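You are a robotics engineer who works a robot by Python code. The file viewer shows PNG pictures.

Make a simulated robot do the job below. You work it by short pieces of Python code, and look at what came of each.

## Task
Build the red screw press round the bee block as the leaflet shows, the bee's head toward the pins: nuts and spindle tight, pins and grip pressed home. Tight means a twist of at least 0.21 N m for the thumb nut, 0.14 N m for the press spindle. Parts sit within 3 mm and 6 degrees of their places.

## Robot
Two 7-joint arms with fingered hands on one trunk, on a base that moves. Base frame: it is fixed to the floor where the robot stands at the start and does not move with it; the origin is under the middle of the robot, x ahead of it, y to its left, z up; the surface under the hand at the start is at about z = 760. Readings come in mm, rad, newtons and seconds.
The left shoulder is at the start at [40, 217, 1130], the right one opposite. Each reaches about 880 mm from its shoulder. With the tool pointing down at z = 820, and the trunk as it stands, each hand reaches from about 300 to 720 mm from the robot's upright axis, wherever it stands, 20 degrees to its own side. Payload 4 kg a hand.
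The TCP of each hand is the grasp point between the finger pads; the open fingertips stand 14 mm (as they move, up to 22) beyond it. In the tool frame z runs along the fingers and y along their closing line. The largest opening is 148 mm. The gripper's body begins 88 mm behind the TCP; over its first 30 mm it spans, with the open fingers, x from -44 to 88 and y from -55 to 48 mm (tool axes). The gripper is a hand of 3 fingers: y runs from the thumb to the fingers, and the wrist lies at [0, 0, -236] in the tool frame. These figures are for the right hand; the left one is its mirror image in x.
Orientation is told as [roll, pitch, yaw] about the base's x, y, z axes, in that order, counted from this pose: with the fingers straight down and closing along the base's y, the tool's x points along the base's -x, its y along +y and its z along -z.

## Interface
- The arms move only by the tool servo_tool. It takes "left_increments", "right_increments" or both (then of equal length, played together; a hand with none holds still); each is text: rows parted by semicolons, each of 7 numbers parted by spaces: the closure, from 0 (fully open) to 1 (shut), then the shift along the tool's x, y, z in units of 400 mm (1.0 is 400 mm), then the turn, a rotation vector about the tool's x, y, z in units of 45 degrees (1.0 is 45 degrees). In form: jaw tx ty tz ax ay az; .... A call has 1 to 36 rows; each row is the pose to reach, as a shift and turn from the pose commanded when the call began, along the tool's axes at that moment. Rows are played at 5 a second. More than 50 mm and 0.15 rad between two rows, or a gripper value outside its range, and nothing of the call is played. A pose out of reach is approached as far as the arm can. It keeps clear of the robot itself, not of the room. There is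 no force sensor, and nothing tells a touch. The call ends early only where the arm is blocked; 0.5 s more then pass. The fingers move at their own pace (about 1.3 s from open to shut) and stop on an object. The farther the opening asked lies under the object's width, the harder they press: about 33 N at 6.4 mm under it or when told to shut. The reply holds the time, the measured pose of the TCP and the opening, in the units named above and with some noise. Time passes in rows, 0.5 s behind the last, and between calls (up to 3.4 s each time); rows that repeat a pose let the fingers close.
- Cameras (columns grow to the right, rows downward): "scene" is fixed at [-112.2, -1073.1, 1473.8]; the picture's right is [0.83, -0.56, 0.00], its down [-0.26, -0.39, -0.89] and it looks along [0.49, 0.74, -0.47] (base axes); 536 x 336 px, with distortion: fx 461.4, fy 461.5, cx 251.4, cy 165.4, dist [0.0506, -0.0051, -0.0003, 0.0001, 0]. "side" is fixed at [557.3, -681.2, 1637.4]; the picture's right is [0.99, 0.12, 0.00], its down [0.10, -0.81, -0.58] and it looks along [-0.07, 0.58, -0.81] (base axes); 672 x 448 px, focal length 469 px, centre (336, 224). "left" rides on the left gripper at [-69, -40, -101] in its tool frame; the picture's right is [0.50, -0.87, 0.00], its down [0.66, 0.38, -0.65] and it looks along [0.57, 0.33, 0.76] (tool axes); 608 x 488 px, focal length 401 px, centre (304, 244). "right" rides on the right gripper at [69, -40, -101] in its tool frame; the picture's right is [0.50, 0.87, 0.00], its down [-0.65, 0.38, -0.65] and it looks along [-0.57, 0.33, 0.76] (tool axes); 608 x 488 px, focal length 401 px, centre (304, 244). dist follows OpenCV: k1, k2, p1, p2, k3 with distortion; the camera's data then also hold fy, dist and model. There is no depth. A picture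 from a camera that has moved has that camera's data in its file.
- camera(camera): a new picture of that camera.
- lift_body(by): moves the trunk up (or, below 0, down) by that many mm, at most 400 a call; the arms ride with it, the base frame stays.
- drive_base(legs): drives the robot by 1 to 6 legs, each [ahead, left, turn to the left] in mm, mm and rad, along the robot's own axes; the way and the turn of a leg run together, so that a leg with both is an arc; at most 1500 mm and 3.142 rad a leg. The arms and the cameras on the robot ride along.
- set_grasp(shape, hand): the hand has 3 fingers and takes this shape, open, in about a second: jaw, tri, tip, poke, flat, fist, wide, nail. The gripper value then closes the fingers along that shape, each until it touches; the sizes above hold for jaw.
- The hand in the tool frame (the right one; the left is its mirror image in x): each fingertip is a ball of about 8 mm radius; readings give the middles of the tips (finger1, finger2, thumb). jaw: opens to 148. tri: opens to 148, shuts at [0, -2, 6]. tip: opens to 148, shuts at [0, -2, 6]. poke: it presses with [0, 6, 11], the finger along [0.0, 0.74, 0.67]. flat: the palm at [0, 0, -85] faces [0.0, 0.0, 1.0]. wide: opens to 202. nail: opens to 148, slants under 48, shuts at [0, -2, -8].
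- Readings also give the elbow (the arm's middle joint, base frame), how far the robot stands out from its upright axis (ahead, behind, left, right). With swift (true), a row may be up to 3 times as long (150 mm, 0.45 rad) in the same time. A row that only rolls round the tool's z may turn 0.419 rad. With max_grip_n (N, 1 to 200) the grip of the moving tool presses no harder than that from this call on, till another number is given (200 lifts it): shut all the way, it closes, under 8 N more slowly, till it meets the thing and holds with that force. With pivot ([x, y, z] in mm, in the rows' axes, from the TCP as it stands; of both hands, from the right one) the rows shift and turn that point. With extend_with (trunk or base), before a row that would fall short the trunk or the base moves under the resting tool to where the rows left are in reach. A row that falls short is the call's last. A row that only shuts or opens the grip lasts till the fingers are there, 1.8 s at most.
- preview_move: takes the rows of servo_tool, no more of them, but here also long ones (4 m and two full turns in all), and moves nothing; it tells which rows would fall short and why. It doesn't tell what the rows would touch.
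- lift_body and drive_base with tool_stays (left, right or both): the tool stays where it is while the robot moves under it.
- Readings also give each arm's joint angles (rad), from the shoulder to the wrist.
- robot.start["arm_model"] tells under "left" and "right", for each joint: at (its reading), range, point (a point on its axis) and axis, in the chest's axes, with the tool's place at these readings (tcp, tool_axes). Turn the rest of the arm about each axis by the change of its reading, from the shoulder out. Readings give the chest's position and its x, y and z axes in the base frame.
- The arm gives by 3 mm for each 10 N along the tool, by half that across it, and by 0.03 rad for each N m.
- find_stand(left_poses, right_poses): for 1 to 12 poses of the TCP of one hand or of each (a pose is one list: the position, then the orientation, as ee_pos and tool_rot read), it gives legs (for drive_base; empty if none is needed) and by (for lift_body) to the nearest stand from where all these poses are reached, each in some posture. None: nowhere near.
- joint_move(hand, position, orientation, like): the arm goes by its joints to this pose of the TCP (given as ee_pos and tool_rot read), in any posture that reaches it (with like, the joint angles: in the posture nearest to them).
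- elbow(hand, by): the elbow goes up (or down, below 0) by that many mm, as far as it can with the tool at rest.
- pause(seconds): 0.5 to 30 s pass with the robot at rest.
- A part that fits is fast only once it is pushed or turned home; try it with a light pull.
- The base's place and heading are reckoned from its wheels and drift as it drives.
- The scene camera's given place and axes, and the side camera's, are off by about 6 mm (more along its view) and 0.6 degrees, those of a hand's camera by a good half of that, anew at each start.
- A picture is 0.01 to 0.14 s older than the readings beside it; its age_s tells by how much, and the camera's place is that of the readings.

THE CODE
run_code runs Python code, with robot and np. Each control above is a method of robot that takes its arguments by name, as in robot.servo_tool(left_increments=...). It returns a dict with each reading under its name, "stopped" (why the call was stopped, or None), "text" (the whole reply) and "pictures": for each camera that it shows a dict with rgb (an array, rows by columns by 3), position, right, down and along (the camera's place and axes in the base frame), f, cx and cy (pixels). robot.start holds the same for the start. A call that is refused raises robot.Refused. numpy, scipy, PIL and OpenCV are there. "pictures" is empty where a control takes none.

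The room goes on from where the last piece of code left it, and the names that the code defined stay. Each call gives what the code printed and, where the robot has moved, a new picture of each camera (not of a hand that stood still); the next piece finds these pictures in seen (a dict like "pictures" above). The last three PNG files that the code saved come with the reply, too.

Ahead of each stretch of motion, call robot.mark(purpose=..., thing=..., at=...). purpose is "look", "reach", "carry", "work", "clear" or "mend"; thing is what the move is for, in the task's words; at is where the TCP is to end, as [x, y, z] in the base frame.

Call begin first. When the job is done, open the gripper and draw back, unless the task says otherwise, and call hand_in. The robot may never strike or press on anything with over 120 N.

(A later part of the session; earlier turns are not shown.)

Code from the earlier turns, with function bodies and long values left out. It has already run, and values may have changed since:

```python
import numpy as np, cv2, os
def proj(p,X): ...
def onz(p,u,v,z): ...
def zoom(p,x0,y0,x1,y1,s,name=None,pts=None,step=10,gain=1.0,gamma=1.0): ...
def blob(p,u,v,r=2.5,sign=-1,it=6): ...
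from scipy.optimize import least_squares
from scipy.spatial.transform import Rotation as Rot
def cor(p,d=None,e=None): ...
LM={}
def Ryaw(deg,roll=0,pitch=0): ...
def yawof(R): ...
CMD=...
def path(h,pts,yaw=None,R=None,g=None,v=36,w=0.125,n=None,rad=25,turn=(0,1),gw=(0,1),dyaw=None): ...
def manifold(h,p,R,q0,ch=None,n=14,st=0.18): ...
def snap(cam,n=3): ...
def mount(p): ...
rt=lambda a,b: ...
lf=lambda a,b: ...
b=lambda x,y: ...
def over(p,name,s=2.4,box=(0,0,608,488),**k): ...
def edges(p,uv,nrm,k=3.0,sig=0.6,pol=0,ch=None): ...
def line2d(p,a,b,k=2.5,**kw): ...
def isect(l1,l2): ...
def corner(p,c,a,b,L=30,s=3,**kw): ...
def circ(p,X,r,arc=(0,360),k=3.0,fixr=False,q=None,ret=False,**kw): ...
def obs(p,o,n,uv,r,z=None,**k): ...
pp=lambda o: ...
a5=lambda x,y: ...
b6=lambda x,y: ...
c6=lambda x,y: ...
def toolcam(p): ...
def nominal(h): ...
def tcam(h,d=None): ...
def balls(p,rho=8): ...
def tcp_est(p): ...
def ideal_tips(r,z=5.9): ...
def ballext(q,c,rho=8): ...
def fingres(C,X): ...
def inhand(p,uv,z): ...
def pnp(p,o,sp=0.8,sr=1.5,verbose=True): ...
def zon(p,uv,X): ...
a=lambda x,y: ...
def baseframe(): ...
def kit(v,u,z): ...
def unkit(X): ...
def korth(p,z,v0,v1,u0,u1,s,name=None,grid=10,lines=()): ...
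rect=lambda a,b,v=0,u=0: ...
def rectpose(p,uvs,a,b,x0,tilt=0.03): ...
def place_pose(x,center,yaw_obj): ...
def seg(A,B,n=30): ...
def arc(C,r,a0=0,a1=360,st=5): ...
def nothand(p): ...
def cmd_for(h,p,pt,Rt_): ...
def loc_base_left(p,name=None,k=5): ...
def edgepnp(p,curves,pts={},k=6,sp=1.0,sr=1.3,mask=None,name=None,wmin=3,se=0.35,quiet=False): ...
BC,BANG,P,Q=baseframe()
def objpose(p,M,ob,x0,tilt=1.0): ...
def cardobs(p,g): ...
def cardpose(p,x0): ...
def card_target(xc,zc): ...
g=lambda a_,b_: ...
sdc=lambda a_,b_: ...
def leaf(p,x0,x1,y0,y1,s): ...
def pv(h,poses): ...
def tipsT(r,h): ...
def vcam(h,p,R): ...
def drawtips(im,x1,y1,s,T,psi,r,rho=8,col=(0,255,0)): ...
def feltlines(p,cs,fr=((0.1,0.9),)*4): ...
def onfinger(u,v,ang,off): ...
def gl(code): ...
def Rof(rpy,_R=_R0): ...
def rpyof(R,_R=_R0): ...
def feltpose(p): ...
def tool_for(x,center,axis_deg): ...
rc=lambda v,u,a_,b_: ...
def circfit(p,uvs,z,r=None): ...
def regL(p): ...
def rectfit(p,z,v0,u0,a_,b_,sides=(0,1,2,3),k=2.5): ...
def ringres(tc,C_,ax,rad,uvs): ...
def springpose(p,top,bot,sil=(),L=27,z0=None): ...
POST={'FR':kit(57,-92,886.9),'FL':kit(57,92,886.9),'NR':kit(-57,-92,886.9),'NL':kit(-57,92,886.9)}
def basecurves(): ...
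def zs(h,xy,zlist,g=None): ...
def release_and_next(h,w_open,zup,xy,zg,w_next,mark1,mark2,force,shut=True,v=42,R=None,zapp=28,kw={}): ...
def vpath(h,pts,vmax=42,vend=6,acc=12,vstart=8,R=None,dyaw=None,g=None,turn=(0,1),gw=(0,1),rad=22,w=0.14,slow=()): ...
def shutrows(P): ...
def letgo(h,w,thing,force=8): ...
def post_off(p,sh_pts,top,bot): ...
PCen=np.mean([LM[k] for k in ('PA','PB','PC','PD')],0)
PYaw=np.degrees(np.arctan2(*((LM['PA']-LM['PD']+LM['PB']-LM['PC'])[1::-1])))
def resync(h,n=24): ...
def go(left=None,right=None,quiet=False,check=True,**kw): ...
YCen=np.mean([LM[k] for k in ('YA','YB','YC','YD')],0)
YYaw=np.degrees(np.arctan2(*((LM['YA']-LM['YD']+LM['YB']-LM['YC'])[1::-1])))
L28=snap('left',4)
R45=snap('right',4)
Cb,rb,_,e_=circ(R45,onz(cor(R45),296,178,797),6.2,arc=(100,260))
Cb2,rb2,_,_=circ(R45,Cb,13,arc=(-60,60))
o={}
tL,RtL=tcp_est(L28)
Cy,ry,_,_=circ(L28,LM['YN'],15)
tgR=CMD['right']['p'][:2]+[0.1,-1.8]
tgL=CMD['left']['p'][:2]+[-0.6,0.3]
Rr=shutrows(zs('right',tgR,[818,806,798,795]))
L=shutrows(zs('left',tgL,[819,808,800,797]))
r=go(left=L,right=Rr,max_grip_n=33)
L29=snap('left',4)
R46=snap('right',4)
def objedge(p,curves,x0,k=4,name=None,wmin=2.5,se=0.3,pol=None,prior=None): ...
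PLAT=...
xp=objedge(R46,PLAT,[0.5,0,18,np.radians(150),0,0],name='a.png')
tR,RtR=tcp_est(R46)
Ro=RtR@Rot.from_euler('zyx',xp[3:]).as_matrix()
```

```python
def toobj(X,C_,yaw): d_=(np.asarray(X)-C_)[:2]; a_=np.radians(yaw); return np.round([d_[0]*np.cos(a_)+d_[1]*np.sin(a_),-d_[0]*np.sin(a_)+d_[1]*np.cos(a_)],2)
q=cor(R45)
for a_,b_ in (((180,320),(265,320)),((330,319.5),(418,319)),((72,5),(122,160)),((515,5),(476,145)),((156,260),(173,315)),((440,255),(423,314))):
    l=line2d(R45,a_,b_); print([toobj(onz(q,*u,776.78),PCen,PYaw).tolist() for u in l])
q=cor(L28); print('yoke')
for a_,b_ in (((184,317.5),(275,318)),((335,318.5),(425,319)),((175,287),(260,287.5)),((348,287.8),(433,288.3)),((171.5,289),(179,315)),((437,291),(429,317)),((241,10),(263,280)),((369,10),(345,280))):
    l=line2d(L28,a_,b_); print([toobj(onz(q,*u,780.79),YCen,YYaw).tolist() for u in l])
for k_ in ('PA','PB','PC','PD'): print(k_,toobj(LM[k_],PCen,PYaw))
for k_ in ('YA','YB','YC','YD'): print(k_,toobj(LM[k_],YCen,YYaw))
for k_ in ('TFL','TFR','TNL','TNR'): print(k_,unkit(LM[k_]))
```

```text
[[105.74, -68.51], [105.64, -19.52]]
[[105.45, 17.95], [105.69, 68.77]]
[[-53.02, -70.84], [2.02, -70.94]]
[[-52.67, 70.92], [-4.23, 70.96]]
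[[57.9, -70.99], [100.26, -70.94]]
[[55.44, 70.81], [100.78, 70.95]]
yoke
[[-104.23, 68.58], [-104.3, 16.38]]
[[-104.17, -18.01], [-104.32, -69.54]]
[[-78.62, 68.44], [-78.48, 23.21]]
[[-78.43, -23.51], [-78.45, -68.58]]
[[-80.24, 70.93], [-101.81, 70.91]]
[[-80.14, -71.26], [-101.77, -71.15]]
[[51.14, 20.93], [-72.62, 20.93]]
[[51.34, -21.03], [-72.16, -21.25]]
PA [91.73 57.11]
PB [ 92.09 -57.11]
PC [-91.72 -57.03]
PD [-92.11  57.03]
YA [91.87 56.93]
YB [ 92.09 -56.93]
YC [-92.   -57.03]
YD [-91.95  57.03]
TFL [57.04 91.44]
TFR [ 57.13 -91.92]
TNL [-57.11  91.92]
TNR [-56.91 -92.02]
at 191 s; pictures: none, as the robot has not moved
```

```python
PLAT=[seg([105.7,-66,0],[105.7,-20,0]),seg([105.7,20,0],[105.7,66,0]),seg([-60,71,0],[-15,71,0]),seg([-60,-71,0],[-15,-71,0]),seg([62,71,0],[101,71,0]),seg([62,-71,0],[101,-71,0]),
      arc([92,57,0],6.5,0,360,10),arc([92,-57,0],6.5,0,360,10),arc([0,0,-20],6.75,-100,100,8),arc([0,0,-20],14,140,220,6)]
xp=objedge(R46,PLAT,[0.5,0,18,np.radians(150),0,0])
pt,Rt_=tool_for(np.r_[xp[:4],0,0],[BC[0],BC[1],887+8+10],76.2); print(pt,yawof(Rt_))
c=CMD['right']; Rc=Ryaw(yawof(Rt_)); tg=pt[:2]-np.array([0.2,-1.0])
P=vpath('right',[[*c['p'][:2],937],[*tg,937],[*tg,pt[2]+3]],R=Rc,vmax=30,acc=6,vstart=4,vend=4,rad=18,turn=(0.4,0.9))
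print([np.round(a[0]).tolist() for a in P])
robot.mark(purpose='carry',thing='platen',at=[round(tg[0]),round(tg[1]),838])
r=go(right=P,max_grip_n=33); print(tipsT(r,'right'))
R47=snap('right',4); over(R47,'a.png',2); print(tcp_est(R47)[0])
sd=snap('side',4); sc=snap('scene',4); zoom(sc,165,130,265,225,10,'b.png'); zoom(sd,240,110,380,270,6,'c.png')
```

```text
pose [ 0.64  0.42 17.64] [150.08  -0.31   0.25] sd [0.06 0.04 0.04 0.03 0.03 0.04] [(0, 30, -0.07), (1, 30, -0.07), (2, 30, 0.04), (3, 30, -0.08), (4, 30, -0.08), (5, 27, 0.17), (6, 36, 0.06), (7, 36, 0.05), (8, 25, -0.07), (9, 11, -0.09)]
[418.22 -63.18 922.64] 46.28108146537332
[[588.0, -135.0, 802.0], [588.0, -135.0, 815.0], [588.0, -135.0, 833.0], [588.0, -135.0, 857.0], [588.0, -135.0, 886.0], [588.0, -135.0, 916.0], [575.0, -129.0, 937.0], [548.0, -117.0, 937.0], [521.0, -106.0, 937.0], [494.0, -94.0, 937.0], [467.0, -83.0, 937.0], [445.0, -74.0, 937.0], [428.0, -66.0, 937.0], [418.0, -62.0, 933.0], [418.0, -62.0, 926.0]]
right pos [418.8 -62.7 925.1] err [ 0.78 -0.52 -0.54] yaw 46.5 rot err mrad [ 0.03 -1.41  3.24] width 23.7 tips [[16.5, 8.6, 5.8], [-14.8, 8.6, 5.0], [-0.4, -17.3, 5.0]] q [1.681, 0.426, -1.607, 2.009, -2.077, 1.864, 1.747]
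(array([18.6, 17.1, 17.3]), array([ 28., 150., -91.]), array([5.8, 5. , 5. ]))
[419.85 -63.93 925.64]
at 195 s; pictures: scene, right, side, a.png, b.png, c.png
```

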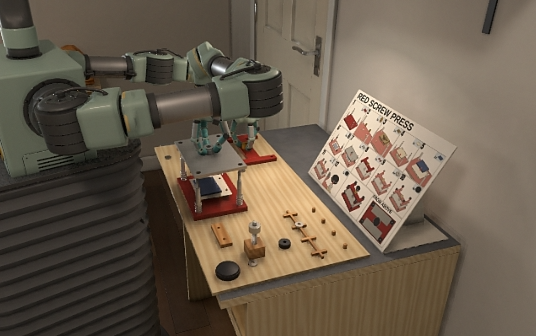

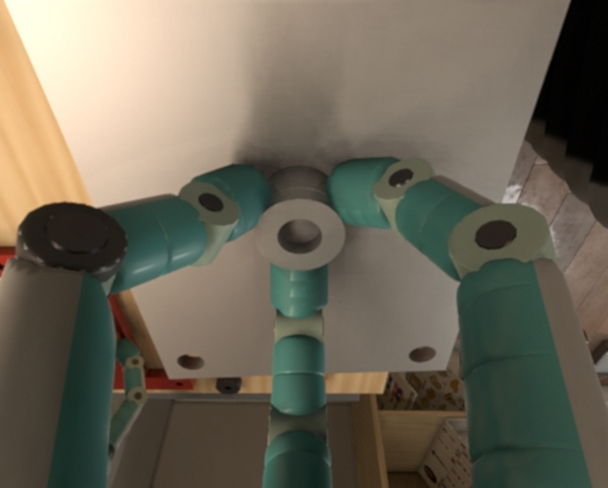

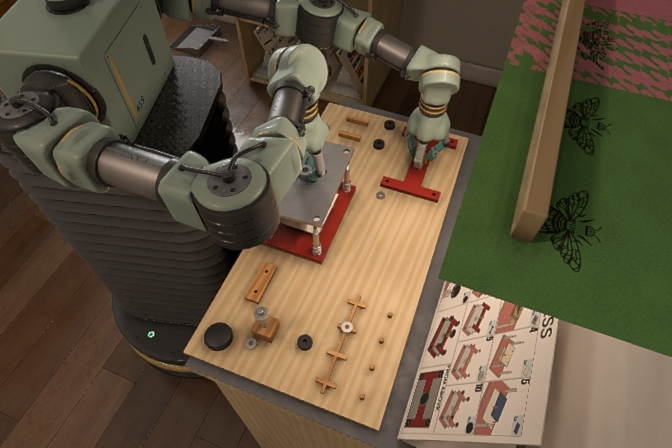

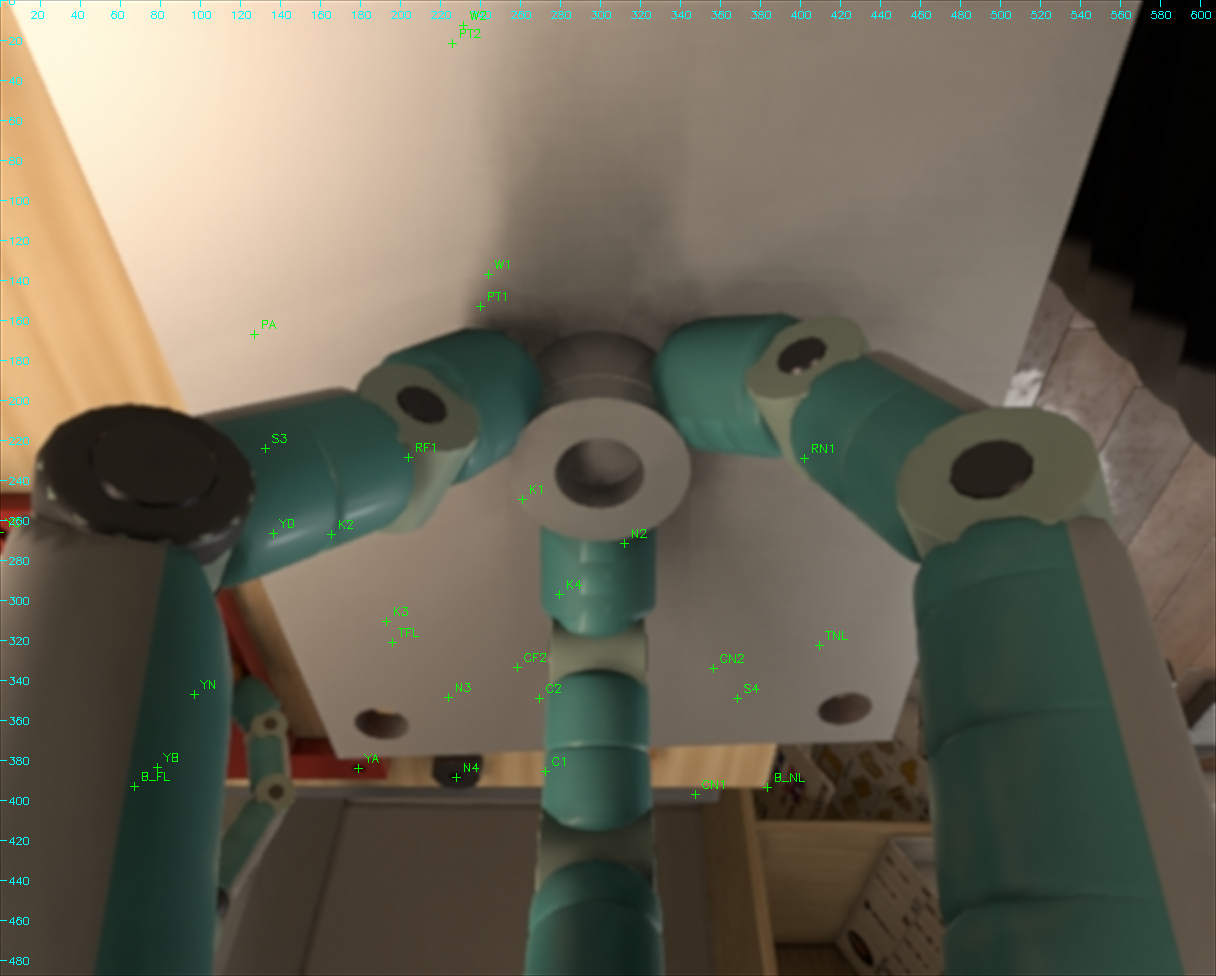

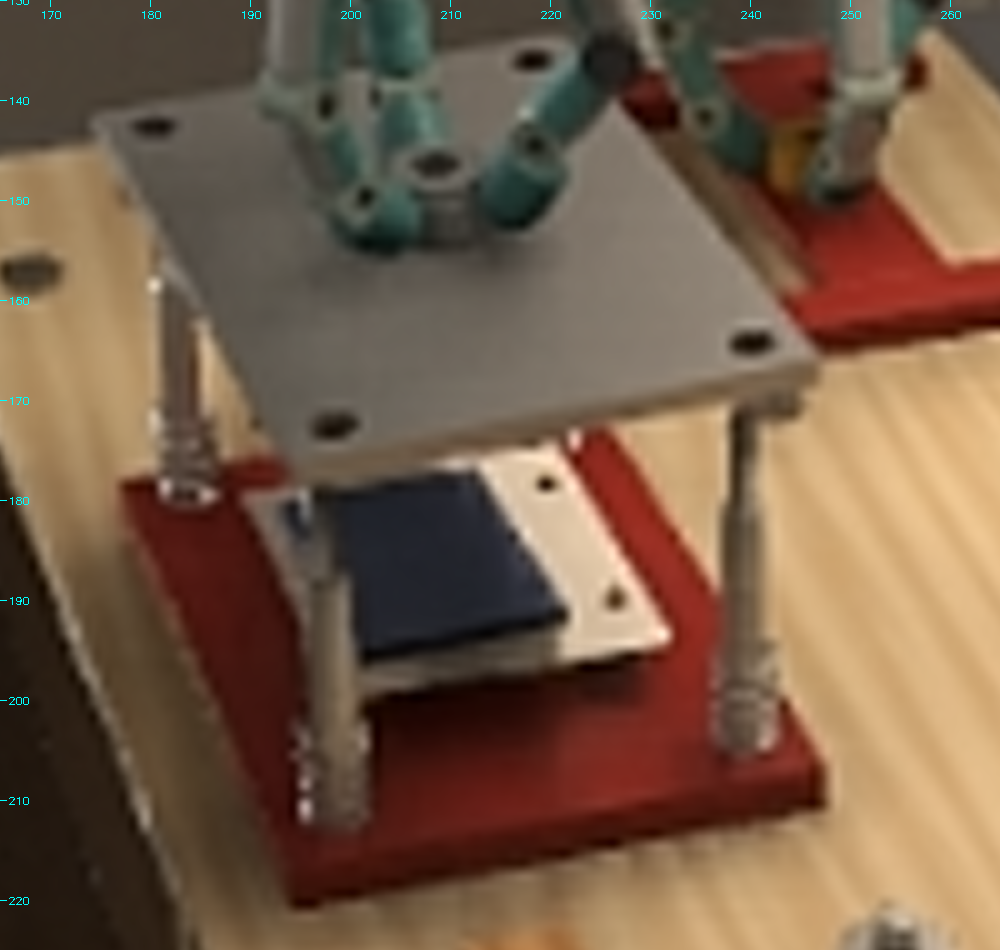

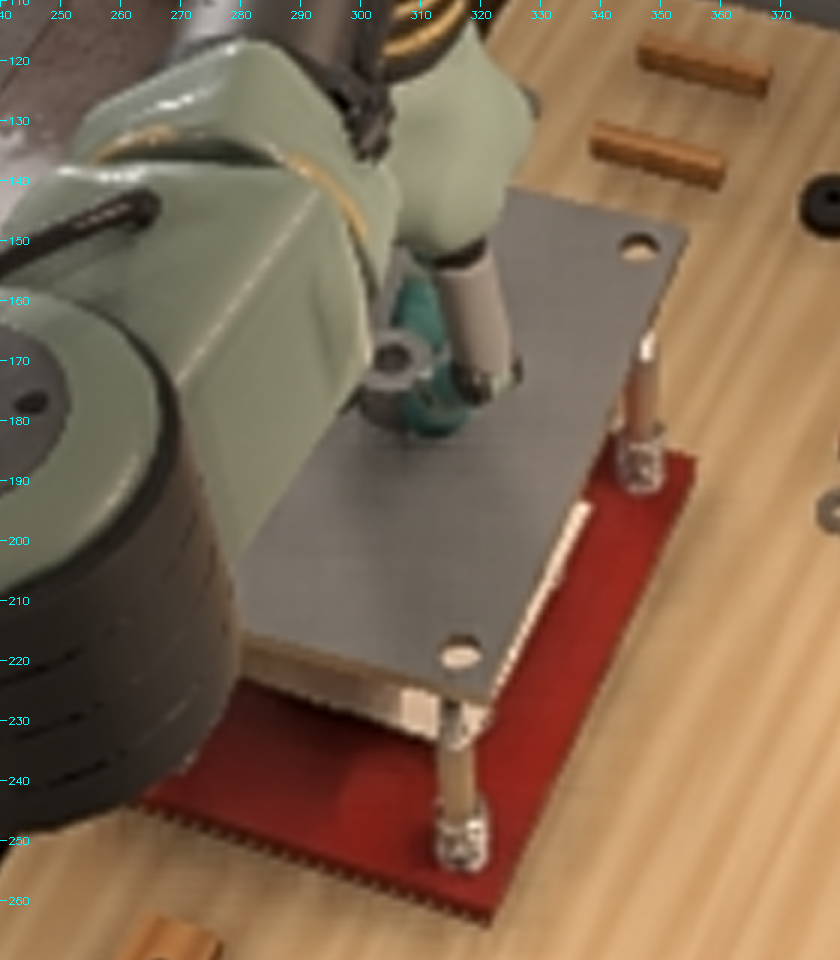

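```python
Mp={'hA':(92,57,0),'hB':(92,-57,0),'cA':(105.7,71,0),'cB':(105.7,-71,0),'s':(0,0,-20)}
tc=tcam('right'); print({k:proj(tc,Rot.from_euler('zyx',xp[3:]).apply(v)+xp[:3]) for k,v in Mp.items()})
```

```text
{'hA': array([185.24, 356.38]), 'hB': array([415.13, 354.94]), 'cA': array([163.18, 371.84]), 'cB': array([437.27, 370.06]), 's': array([298.97, 239.25])}
at 195 s; pictures: none, as the robot has not moved
```

```python
x0,res=objpose(R47,Mp,{'hA':(190.5,361.5),'hB':(422.3,354),'cA':(168.5,379.5),'cB':(446,370),'s':(299.5,236.5)},xp); print(x0[:3],np.degrees(x0[3:]),res)
xp2=objedge(R47,PLAT,x0,name='a.png')
def objworld(p,x):
    t0,Rt0=tcp_est(p); Ro=Rt0@Rot.from_euler('zyx',x[3:]).as_matrix(); C_=t0+Rt0@x[:3]
    print('centre',C_,'kit',unkit(C_),'yaw',np.degrees(np.arctan2(Ro[1,0],Ro[0,0])),'normal',Ro[:,2]*1000,'holes',[ (np.round(unkit(C_+Ro@np.array([a_,b_,0])),1).tolist(),round((C_+Ro@np.array([a_,b_,0]))[2],1)) for a_ in (92,-92) for b_ in (57,-57)]); return C_,Ro
C_,Ro=objworld(R47,xp2)
qs=cor(sd); qc=cor(sc)
H=[C_+Ro@np.array([a_,b_,0]) for a_ in (92,-92) for b_ in (57,-57)]
print('side pred',[np.round(proj(qs,h_),1).tolist() for h_ in H],'obs',blob(sd,346.4,151.3,4,sign=1),blob(sd,316.8,218.8,4,sign=1))
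print('scene pred',[np.round(proj(qc,h_),1).tolist() for h_ in H],'obs',[np.round(blob(sc,*u,2.5),1).tolist() for u in ((218.2,136),(180.3,142.6),(240.2,164.2),(198.4,172.5))])
```

```text
[ 1.28  0.01 17.56] [148.28  -1.72   0.11] [-0.2   0.77  0.24  0.46  0.2  -0.67 -0.24 -0.42 -0.   -0.12 -0.01  0.  ]
pose [ 1.11  0.31 17.48] [148.33  -1.65   0.11] sd [0.05 0.04 0.04 0.03 0.03 0.04] [(0, 30, -0.2), (1, 29, -0.35), (2, 30, -0.02), (3, 28, -0.07), (4, 30, -0.0), (5, 17, 0.05), (6, 34, 0.2), (7, 36, 0.18), (8, 25, -0.09), (9, 10, -0.06)]
centre [418.87 -64.59 908.16] kit [ 1.65 -0.86] yaw 78.27187458321869 normal [  21.96   16.05 -999.63] holes [([55.3, 93.1], np.float64(911.1)), ([-58.6, 89.0], np.float64(909.0)), ([61.9, -90.7], np.float64(907.3)), ([-52.0, -94.8], np.float64(905.3))]
side pred [[347.0, 151.2], [297.2, 139.6], [317.3, 218.6], [263.0, 204.2]] obs (346.6773296329668, 152.6784132060364) (316.7357691662077, 219.65208624663018)
scene pred [[218.6, 136.1], [180.8, 142.8], [240.7, 164.4], [198.8, 172.8]] obs [[218.3, 136.0], [180.5, 142.8], [240.2, 164.3], [198.5, 172.7]]
at 195 s; pictures: a.png
```

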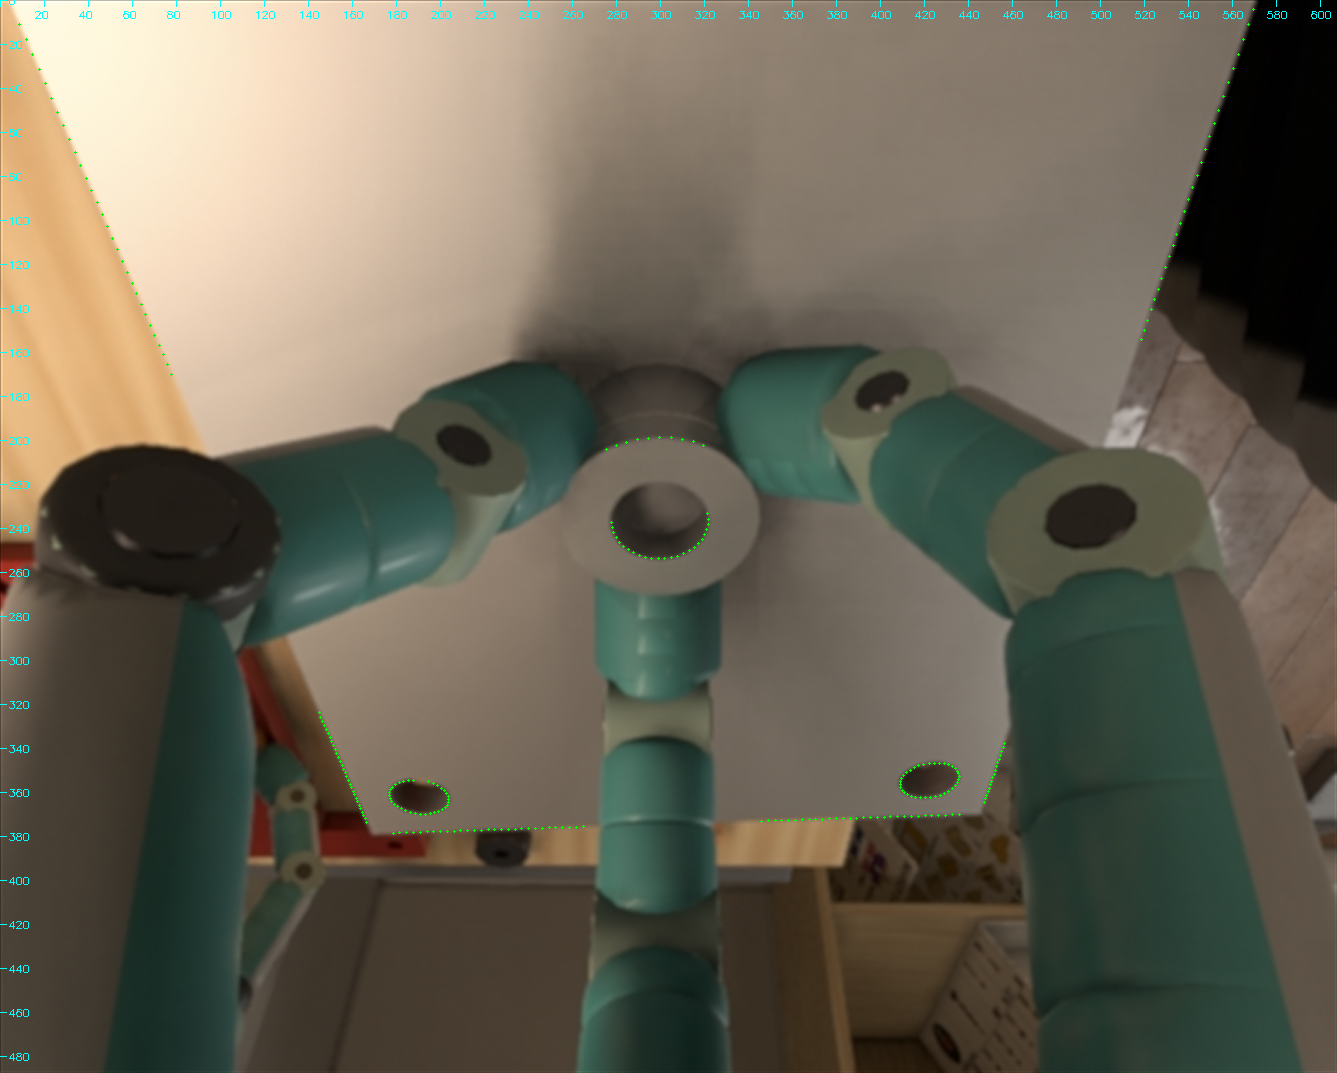

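```python
def align_cmd(h,p,x,center,axis_deg,shift=(0,0,0)):
    """commanded pose that puts the held part's origin at center, level, its x along axis_deg"""
    pt,Rt_=tool_for(x,center,axis_deg); t0,Rt0=tcp_est(p); c=p['cmd']
    return pt-(t0+np.array(shift)-c['p']),Rt_@Rt0.T@c['R']
pc,Rc=align_cmd('right',R47,xp2,[BC[0],BC[1],899],76.2,shift=(-0.7,0.4,0)); print(pc,rpyof(Rc))
P=path('right',[pc],R=Rc,n=4)
r=go(right=P,max_grip_n=33); print(tipsT(r,'right'))
R48=snap('right',4); xp3=objedge(R48,PLAT,xp2,k=5,name='a.png'); C_,Ro=objworld(R48,xp3)
sd=snap('side',6); sc=snap('scene',6); zoom(sc,165,130,265,225,10,'b.png'); zoom(sd,240,110,380,270,6,'c.png')
```

```text
[417.73 -61.12 916.44] [0.   0.03 0.77]
right pos [418.2 -60.4 916.7] err [0.47 0.72 0.26] yaw 44.1 rot err mrad [ 0.75  2.42 -1.91] width 23.6 tips [[15.8, 9.8, 5.8], [-14.8, 8.6, 5.0], [-0.4, -17.3, 5.0]] q [1.662, 0.412, -1.618, 1.986, -2.077, 1.871, 1.775]
(array([18.6, 17.1, 17.3]), array([ 32., 150., -91.]), array([5.8, 5. , 5. ]))
pose [ 0.96  0.5  17.52] [148.89  -1.59   0.2 ] sd [0.05 0.04 0.04 0.03 0.03 0.04] [(0, 30, 0.05), (1, 30, -0.09), (2, 30, 0.04), (3, 28, -0.08), (4, 30, 0.06), (5, 19, 0.06), (6, 33, 0.19), (7, 36, 0.18), (8, 25, -0.06), (9, 10, 0.04)]
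centre [416.34 -63.98 899.39] kit [-0.95 -0.87] yaw 75.11220930105145 normal [   -2.76     0.83 -1000.  ] holes [([57.8, 90.0], np.float64(899.2)), ([-56.2, 92.2], np.float64(899.6)), ([54.3, -93.9], np.float64(899.2)), ([-59.7, -91.8], np.float64(899.5))]
at 196 s; pictures: scene, right, side, a.png, b.png, c.png
```

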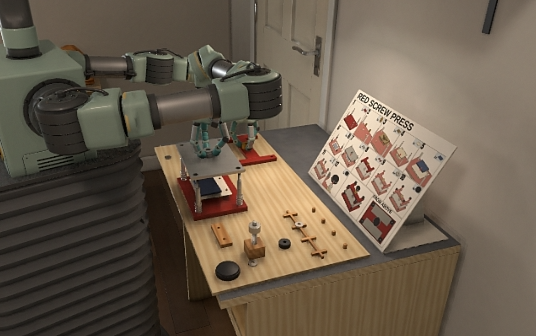

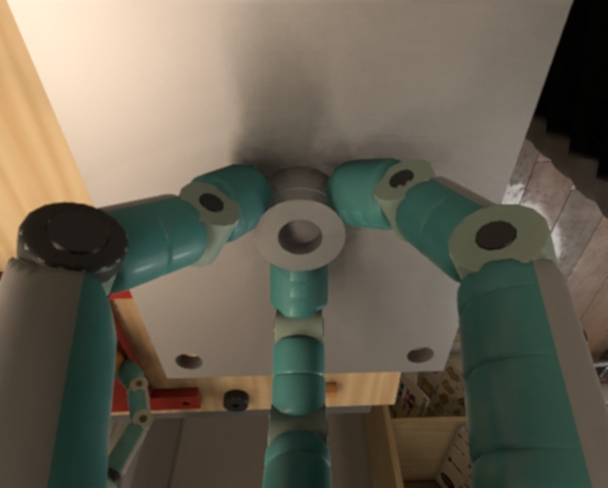

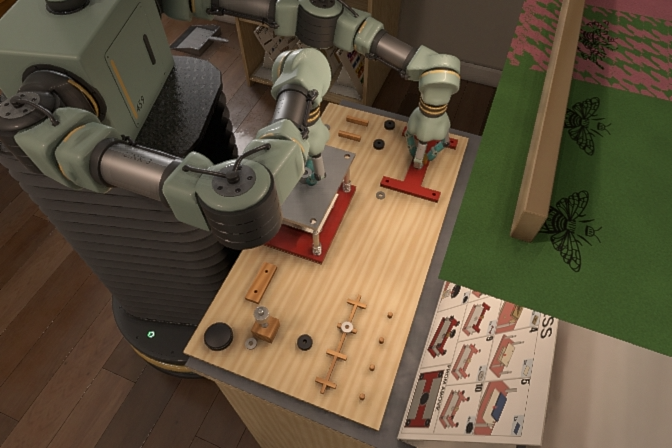

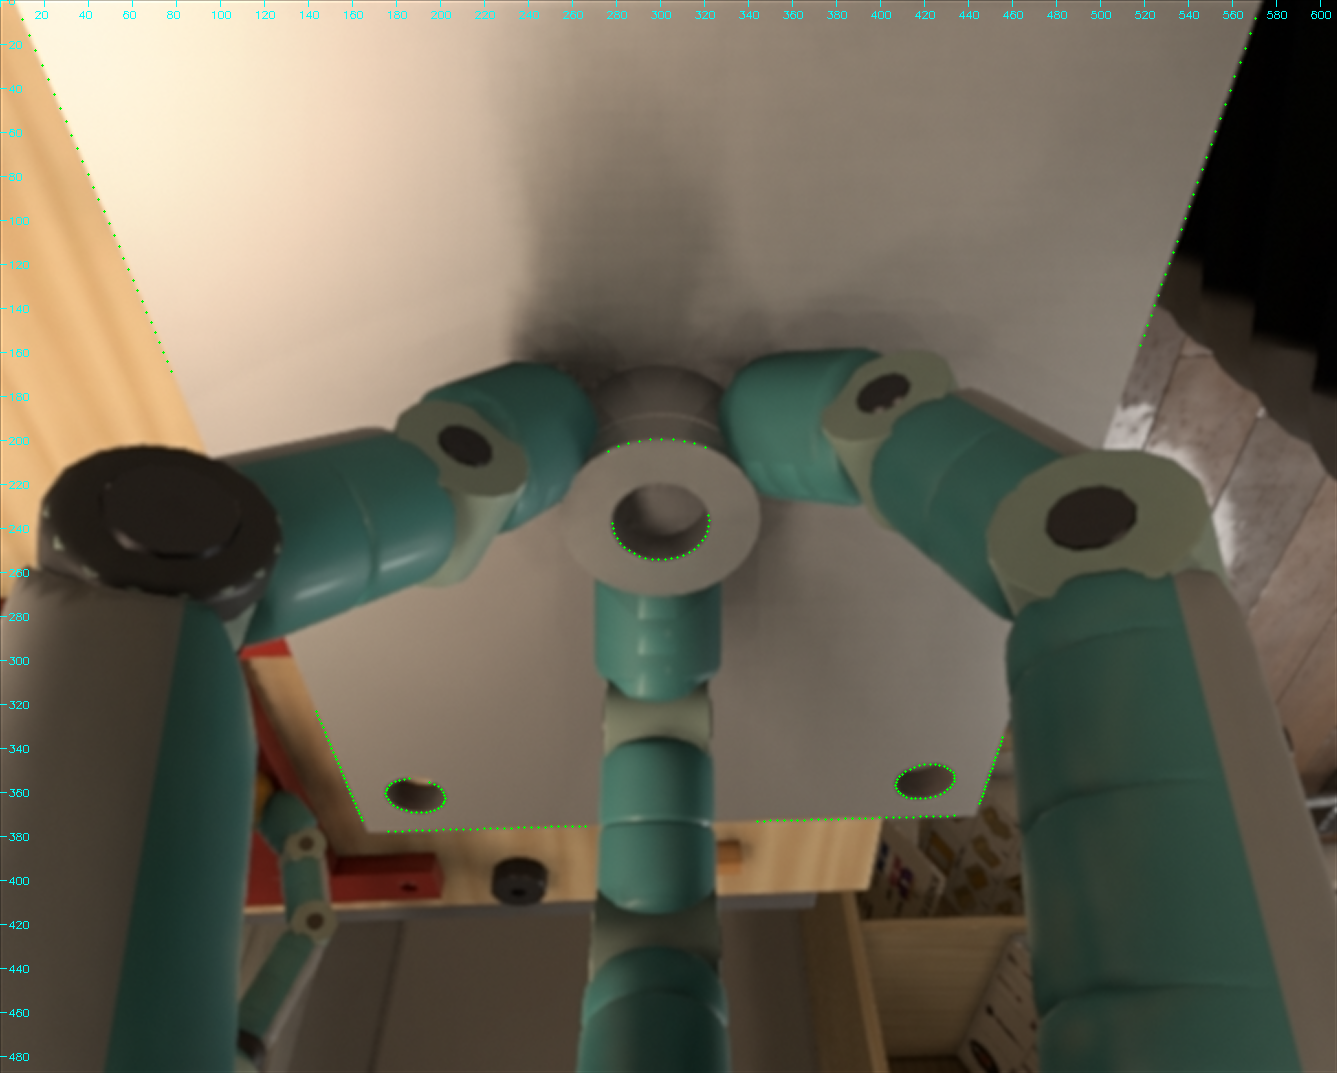

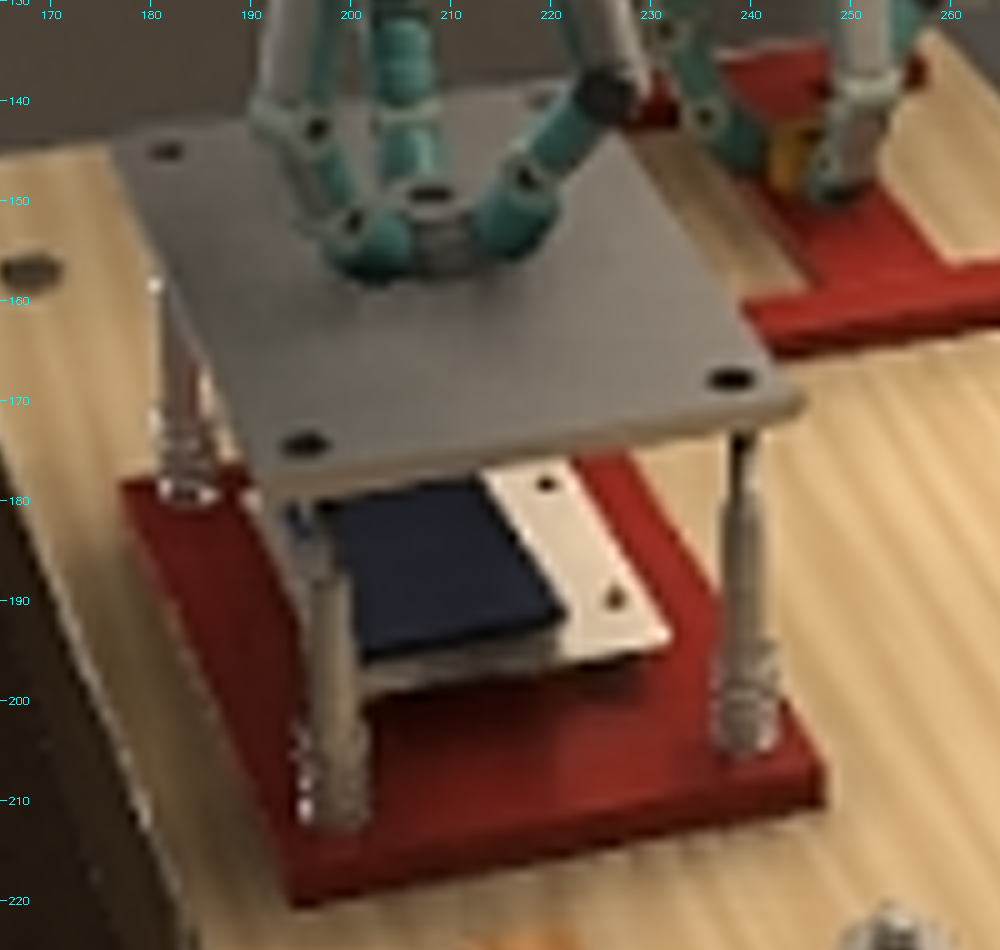

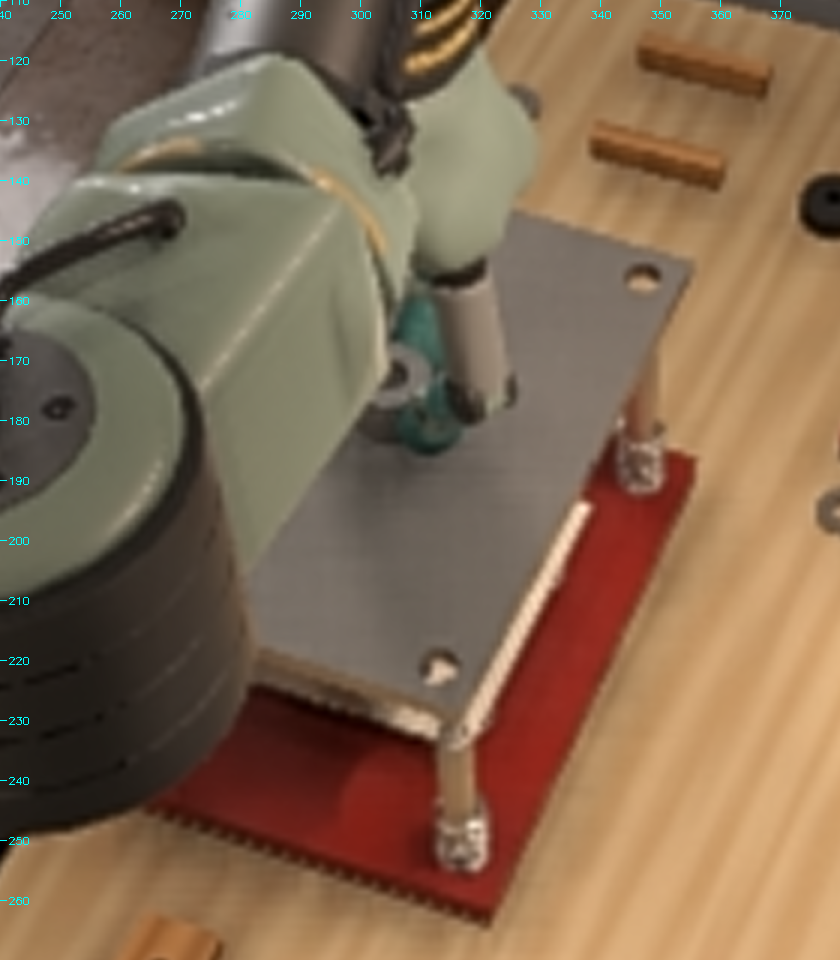

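```python
R49=snap('right',4); xp4=objedge(R49,PLAT,xp3,k=3); C_,Ro=objworld(R49,xp4)
sd=snap('side',10); sc=snap('scene',10); qs=cor(sd); qc=cor(sc)
def axispts(q): return [proj(q,np.r_[P_[:2],z_]) for P_ in POST.values() for z_ in np.arange(790,900,6)]
def ringpts(q,z_): return [proj(q,np.r_[P_[:2],z_]+6.5*np.array([np.cos(t_),np.sin(t_),0])) for P_ in POST.values() for t_ in np.linspace(0,6.28,14)]
zoom(sc,170,130,260,225,12,'a.png',axispts(qc)+ringpts(qc,899.4)); zoom(sd,295,140,370,262,10,'b.png',axispts(qs)+ringpts(qs,899.4))
```

```text
pose [ 0.97  0.5  17.51] [148.89  -1.59   0.2 ] sd [0.05 0.04 0.04 0.03 0.03 0.04] [(0, 30, -0.02), (1, 30, -0.2), (2, 30, -0.01), (3, 28, -0.07), (4, 30, 0.05), (5, 19, 0.05), (6, 33, 0.18), (7, 36, 0.23), (8, 25, -0.07), (9, 11, -0.05)]
centre [416.33 -63.99 899.39] kit [-0.96 -0.89] yaw 75.11260524423139 normal [   -2.6      0.87 -1000.  ] holes [([57.8, 90.0], np.float64(899.3)), ([-56.2, 92.2], np.float64(899.6)), ([54.3, -94.0], np.float64(899.2)), ([-59.7, -91.8], np.float64(899.5))]
at 196 s; pictures: a.png, b.png
```

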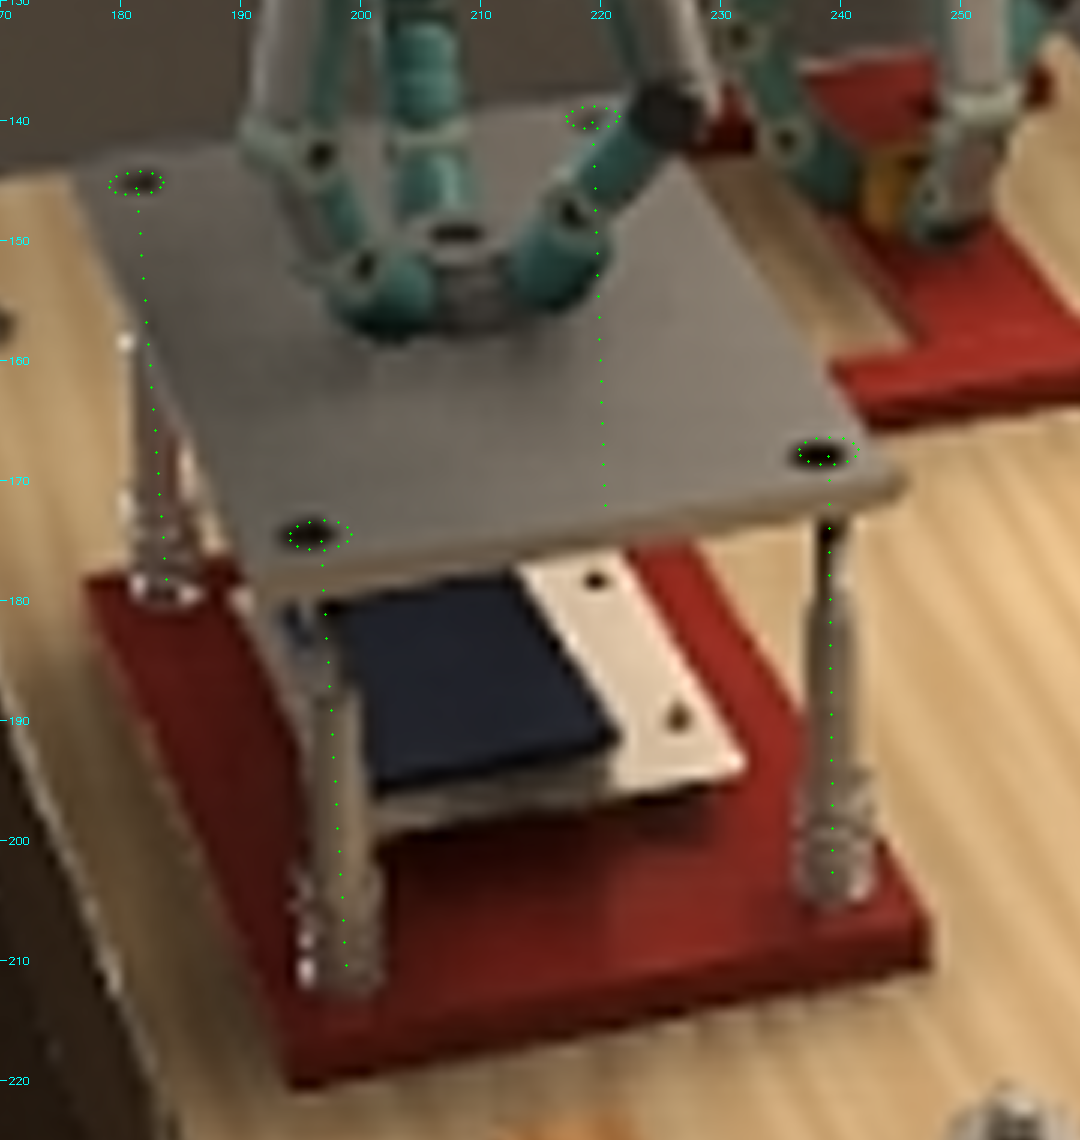

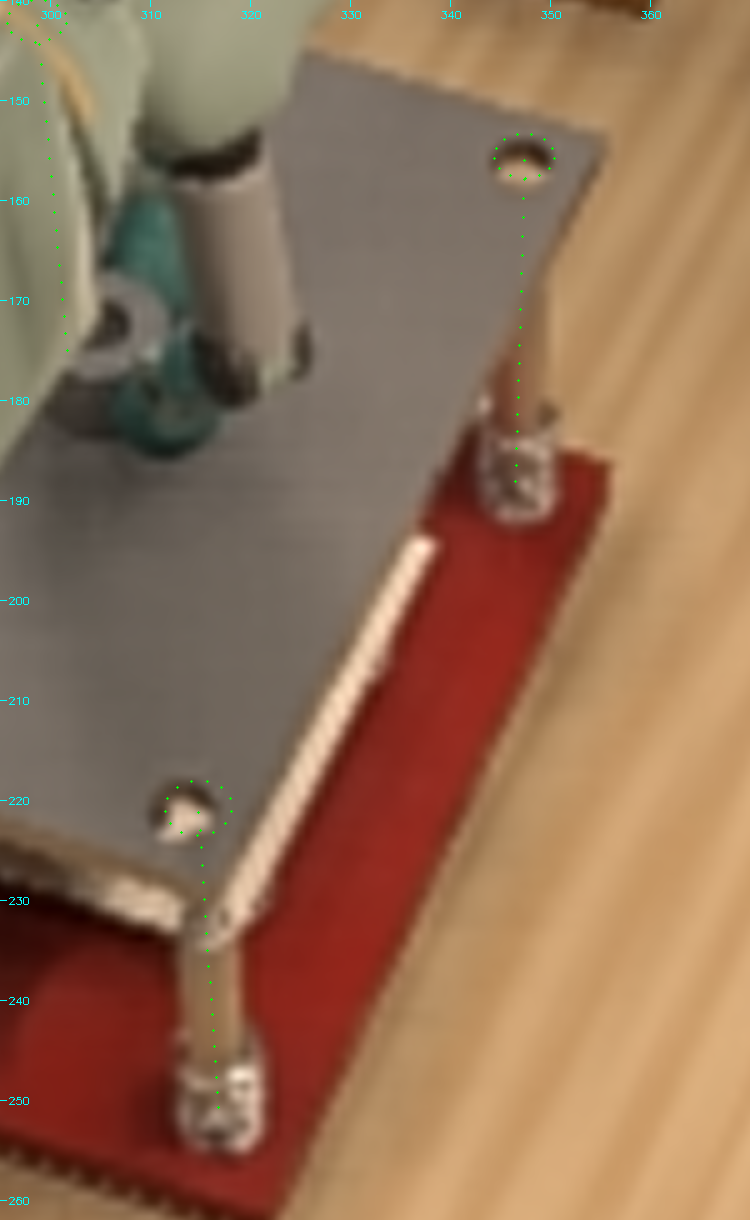

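```python
c=CMD['right']; Rc=Rot.from_euler('z',np.radians(0.95)).as_matrix()@c['R']; tg=c['p'][:2]+[1.2,0.7]; z0=c['p'][2]
P=[(np.array([*(c['p'][:2]+(tg-c['p'][:2])*k),z0-dz]),Rot.from_euler('z',np.radians(0.95*k)).as_matrix()@c['R'],1.0) for k,dz in ((0.5,0),(1,0.5),(1,1.5),(1,4),(1,8),(1,13),(1,19),(1,24))]
r=go(right=P,max_grip_n=33); print(tipsT(r,'right'))
R50=snap('right',4); xp5=objedge(R50,PLAT,xp4,k=5); C_,Ro=objworld(R50,xp5)
zoom(R50,150,320,470,420,4.4,'a.png',step=10)
sd=snap('side',6); sc=snap('scene',6); zoom(sc,170,130,260,225,10,'b.png'); zoom(sd,295,140,370,262,8,'c.png')
```

```text
right pos [418.7 -61.9 892.4] err [-0.23 -1.48 -0.04] yaw 45.1 rot err mrad [-2.13  3.84 -0.46] width 23.8 tips [[15.8, 9.8, 5.8], [-14.8, 8.6, 5.0], [-0.4, -17.3, 5.0]] q [1.62, 0.41, -1.644, 1.981, -2.114, 1.838, 1.77]
(array([18.6, 17.1, 17.3]), array([ 32., 150., -91.]), array([5.8, 5. , 5. ]))
pose [ 0.92  0.54 17.46] [149.03  -1.49   0.38] sd [0.05 0.04 0.04 0.03 0.03 0.04] [(0, 28, 0.04), (1, 26, -0.21), (2, 30, 0.03), (3, 28, -0.08), (4, 30, -0.21), (5, 20, 0.05), (6, 29, 0.06), (7, 29, 0.06), (8, 25, -0.08), (9, 10, -0.12)]
centre [417.59 -63.04 874.01] kit [0.03 0.34] yaw 76.17767082016117 normal [  -3.31   -1.62 -999.99] holes [([57.1, 92.3], np.float64(873.6)), ([-56.9, 92.4], np.float64(874.0)), ([57.0, -91.7], np.float64(874.1)), ([-57.0, -91.6], np.float64(874.4))]
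at 199 s; pictures: scene, right, side, a.png, b.png, c.png
```

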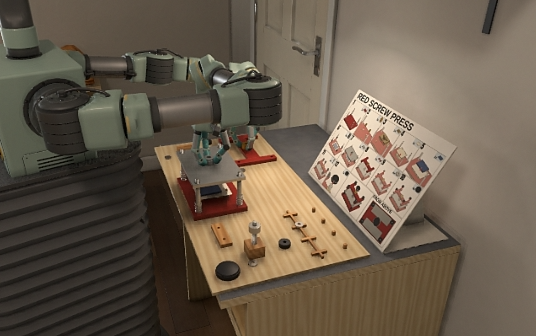

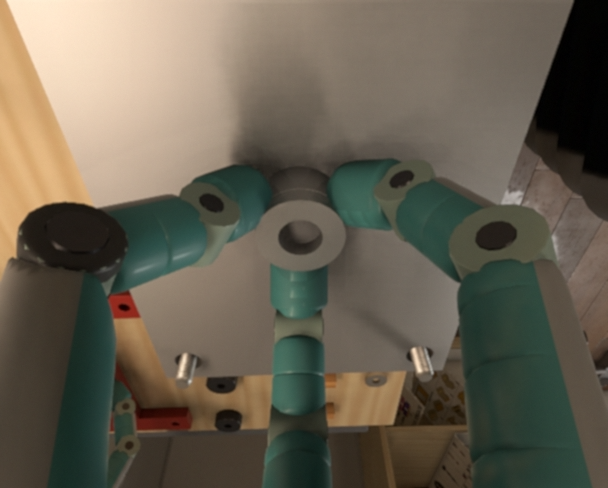

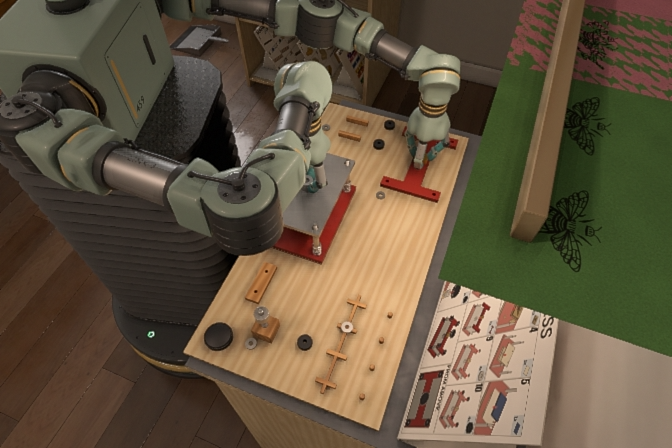

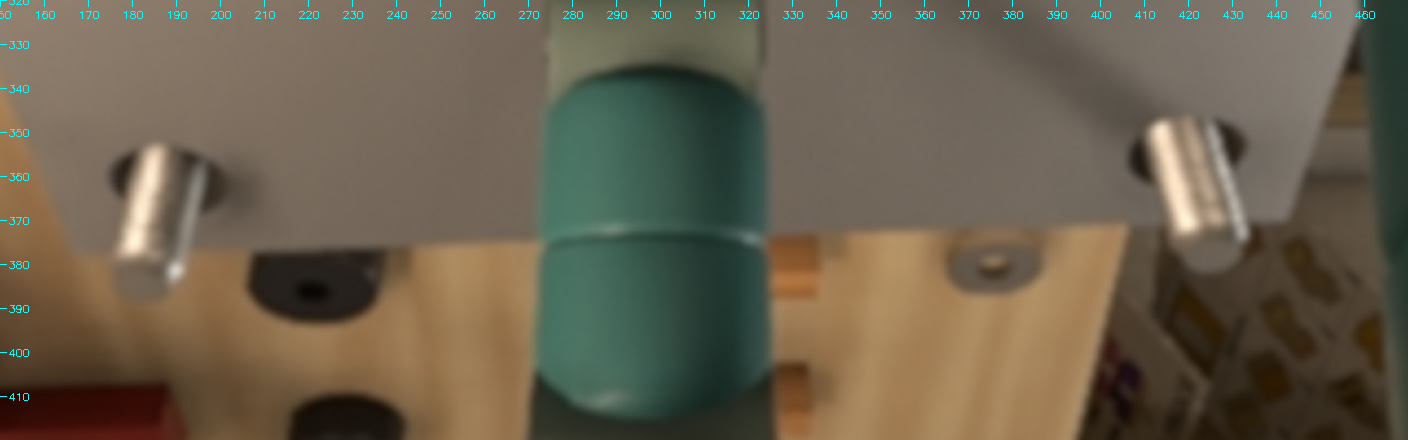

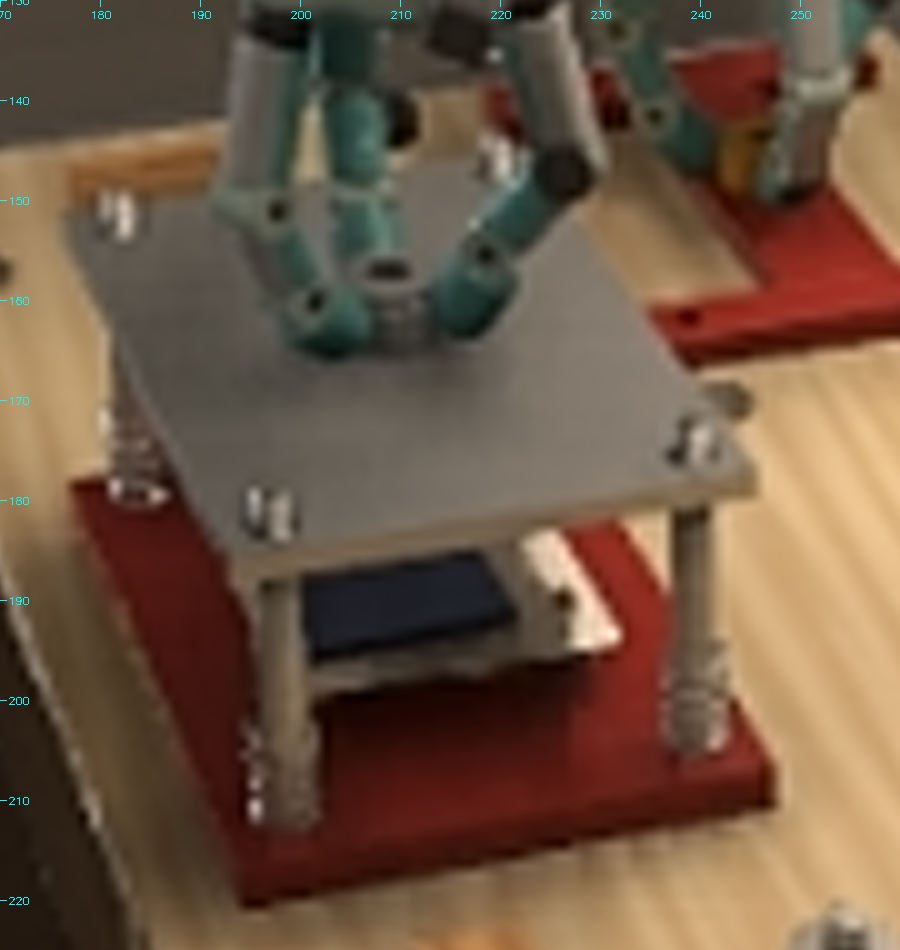

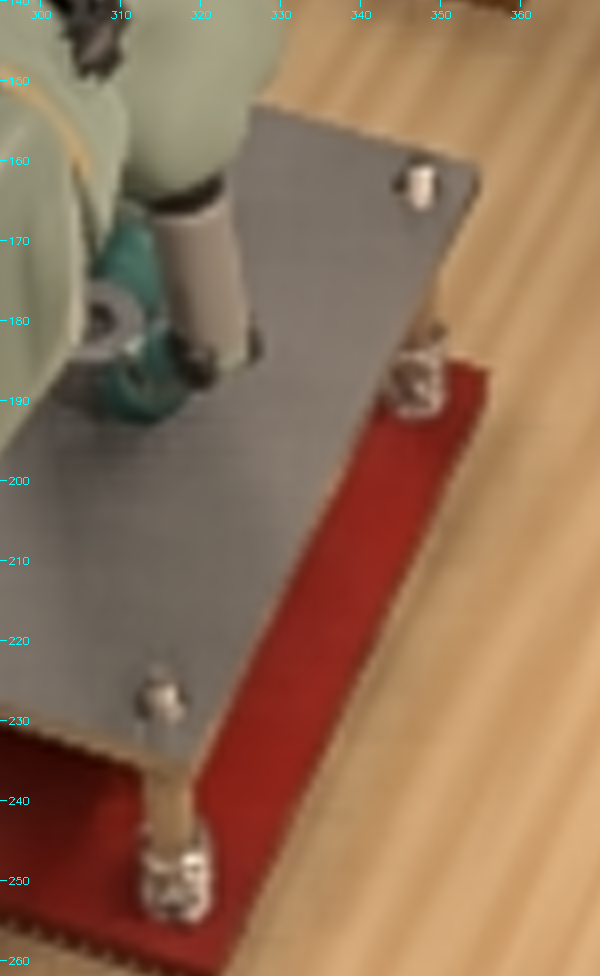

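```python
c=CMD['right']; z0=c['p'][2]
P=zs('right',c['p'][:2],[z0-d_ for d_ in (3,6,8.5,11,14)])
r=go(right=P,max_grip_n=33); print(tipsT(r,'right'))
R51=snap('right',4); xp6=objedge(R51,PLAT,xp5,k=5); C_,Ro=objworld(R51,xp6)
zoom(R51,150,320,470,440,4.4,'a.png',step=10)
```

```text
right pos [419.6 -60.8 877.5] err [ 0.67 -0.38 -0.94] yaw 45.1 rot err mrad [-0.71  2.43 -0.46] width 23.8 tips [[15.8, 9.8, 5.8], [-14.8, 8.6, 5.0], [-0.4, -17.3, 5.0]] q [1.593, 0.408, -1.66, 1.976, -2.136, 1.819, 1.778]
(array([18.6, 17.1, 17.3]), array([ 32., 150., -91.]), array([5.8, 5. , 5. ]))
pose [ 0.93  0.61 17.51] [148.81  -1.44   0.44] sd [0.05 0.04 0.04 0.03 0.03 0.04] [(0, 27, 0.02), (1, 27, -0.09), (2, 30, 0.04), (3, 28, -0.07), (4, 29, -0.07), (5, 19, 0.03), (6, 27, -0.07), (7, 20, -0.07), (8, 25, -0.06), (9, 10, -0.1)]
centre [420.04 -63.39 859.92] kit [2.5  0.58] yaw 76.32668150907634 normal [  -2.22   -3.57 -999.99] holes [([59.3, 92.7], np.float64(859.5)), ([-54.7, 92.5], np.float64(859.6)), ([59.7, -91.3], np.float64(860.2)), ([-54.3, -91.5], np.float64(860.4))]
at 200 s; pictures: scene, right, side, a.png
```

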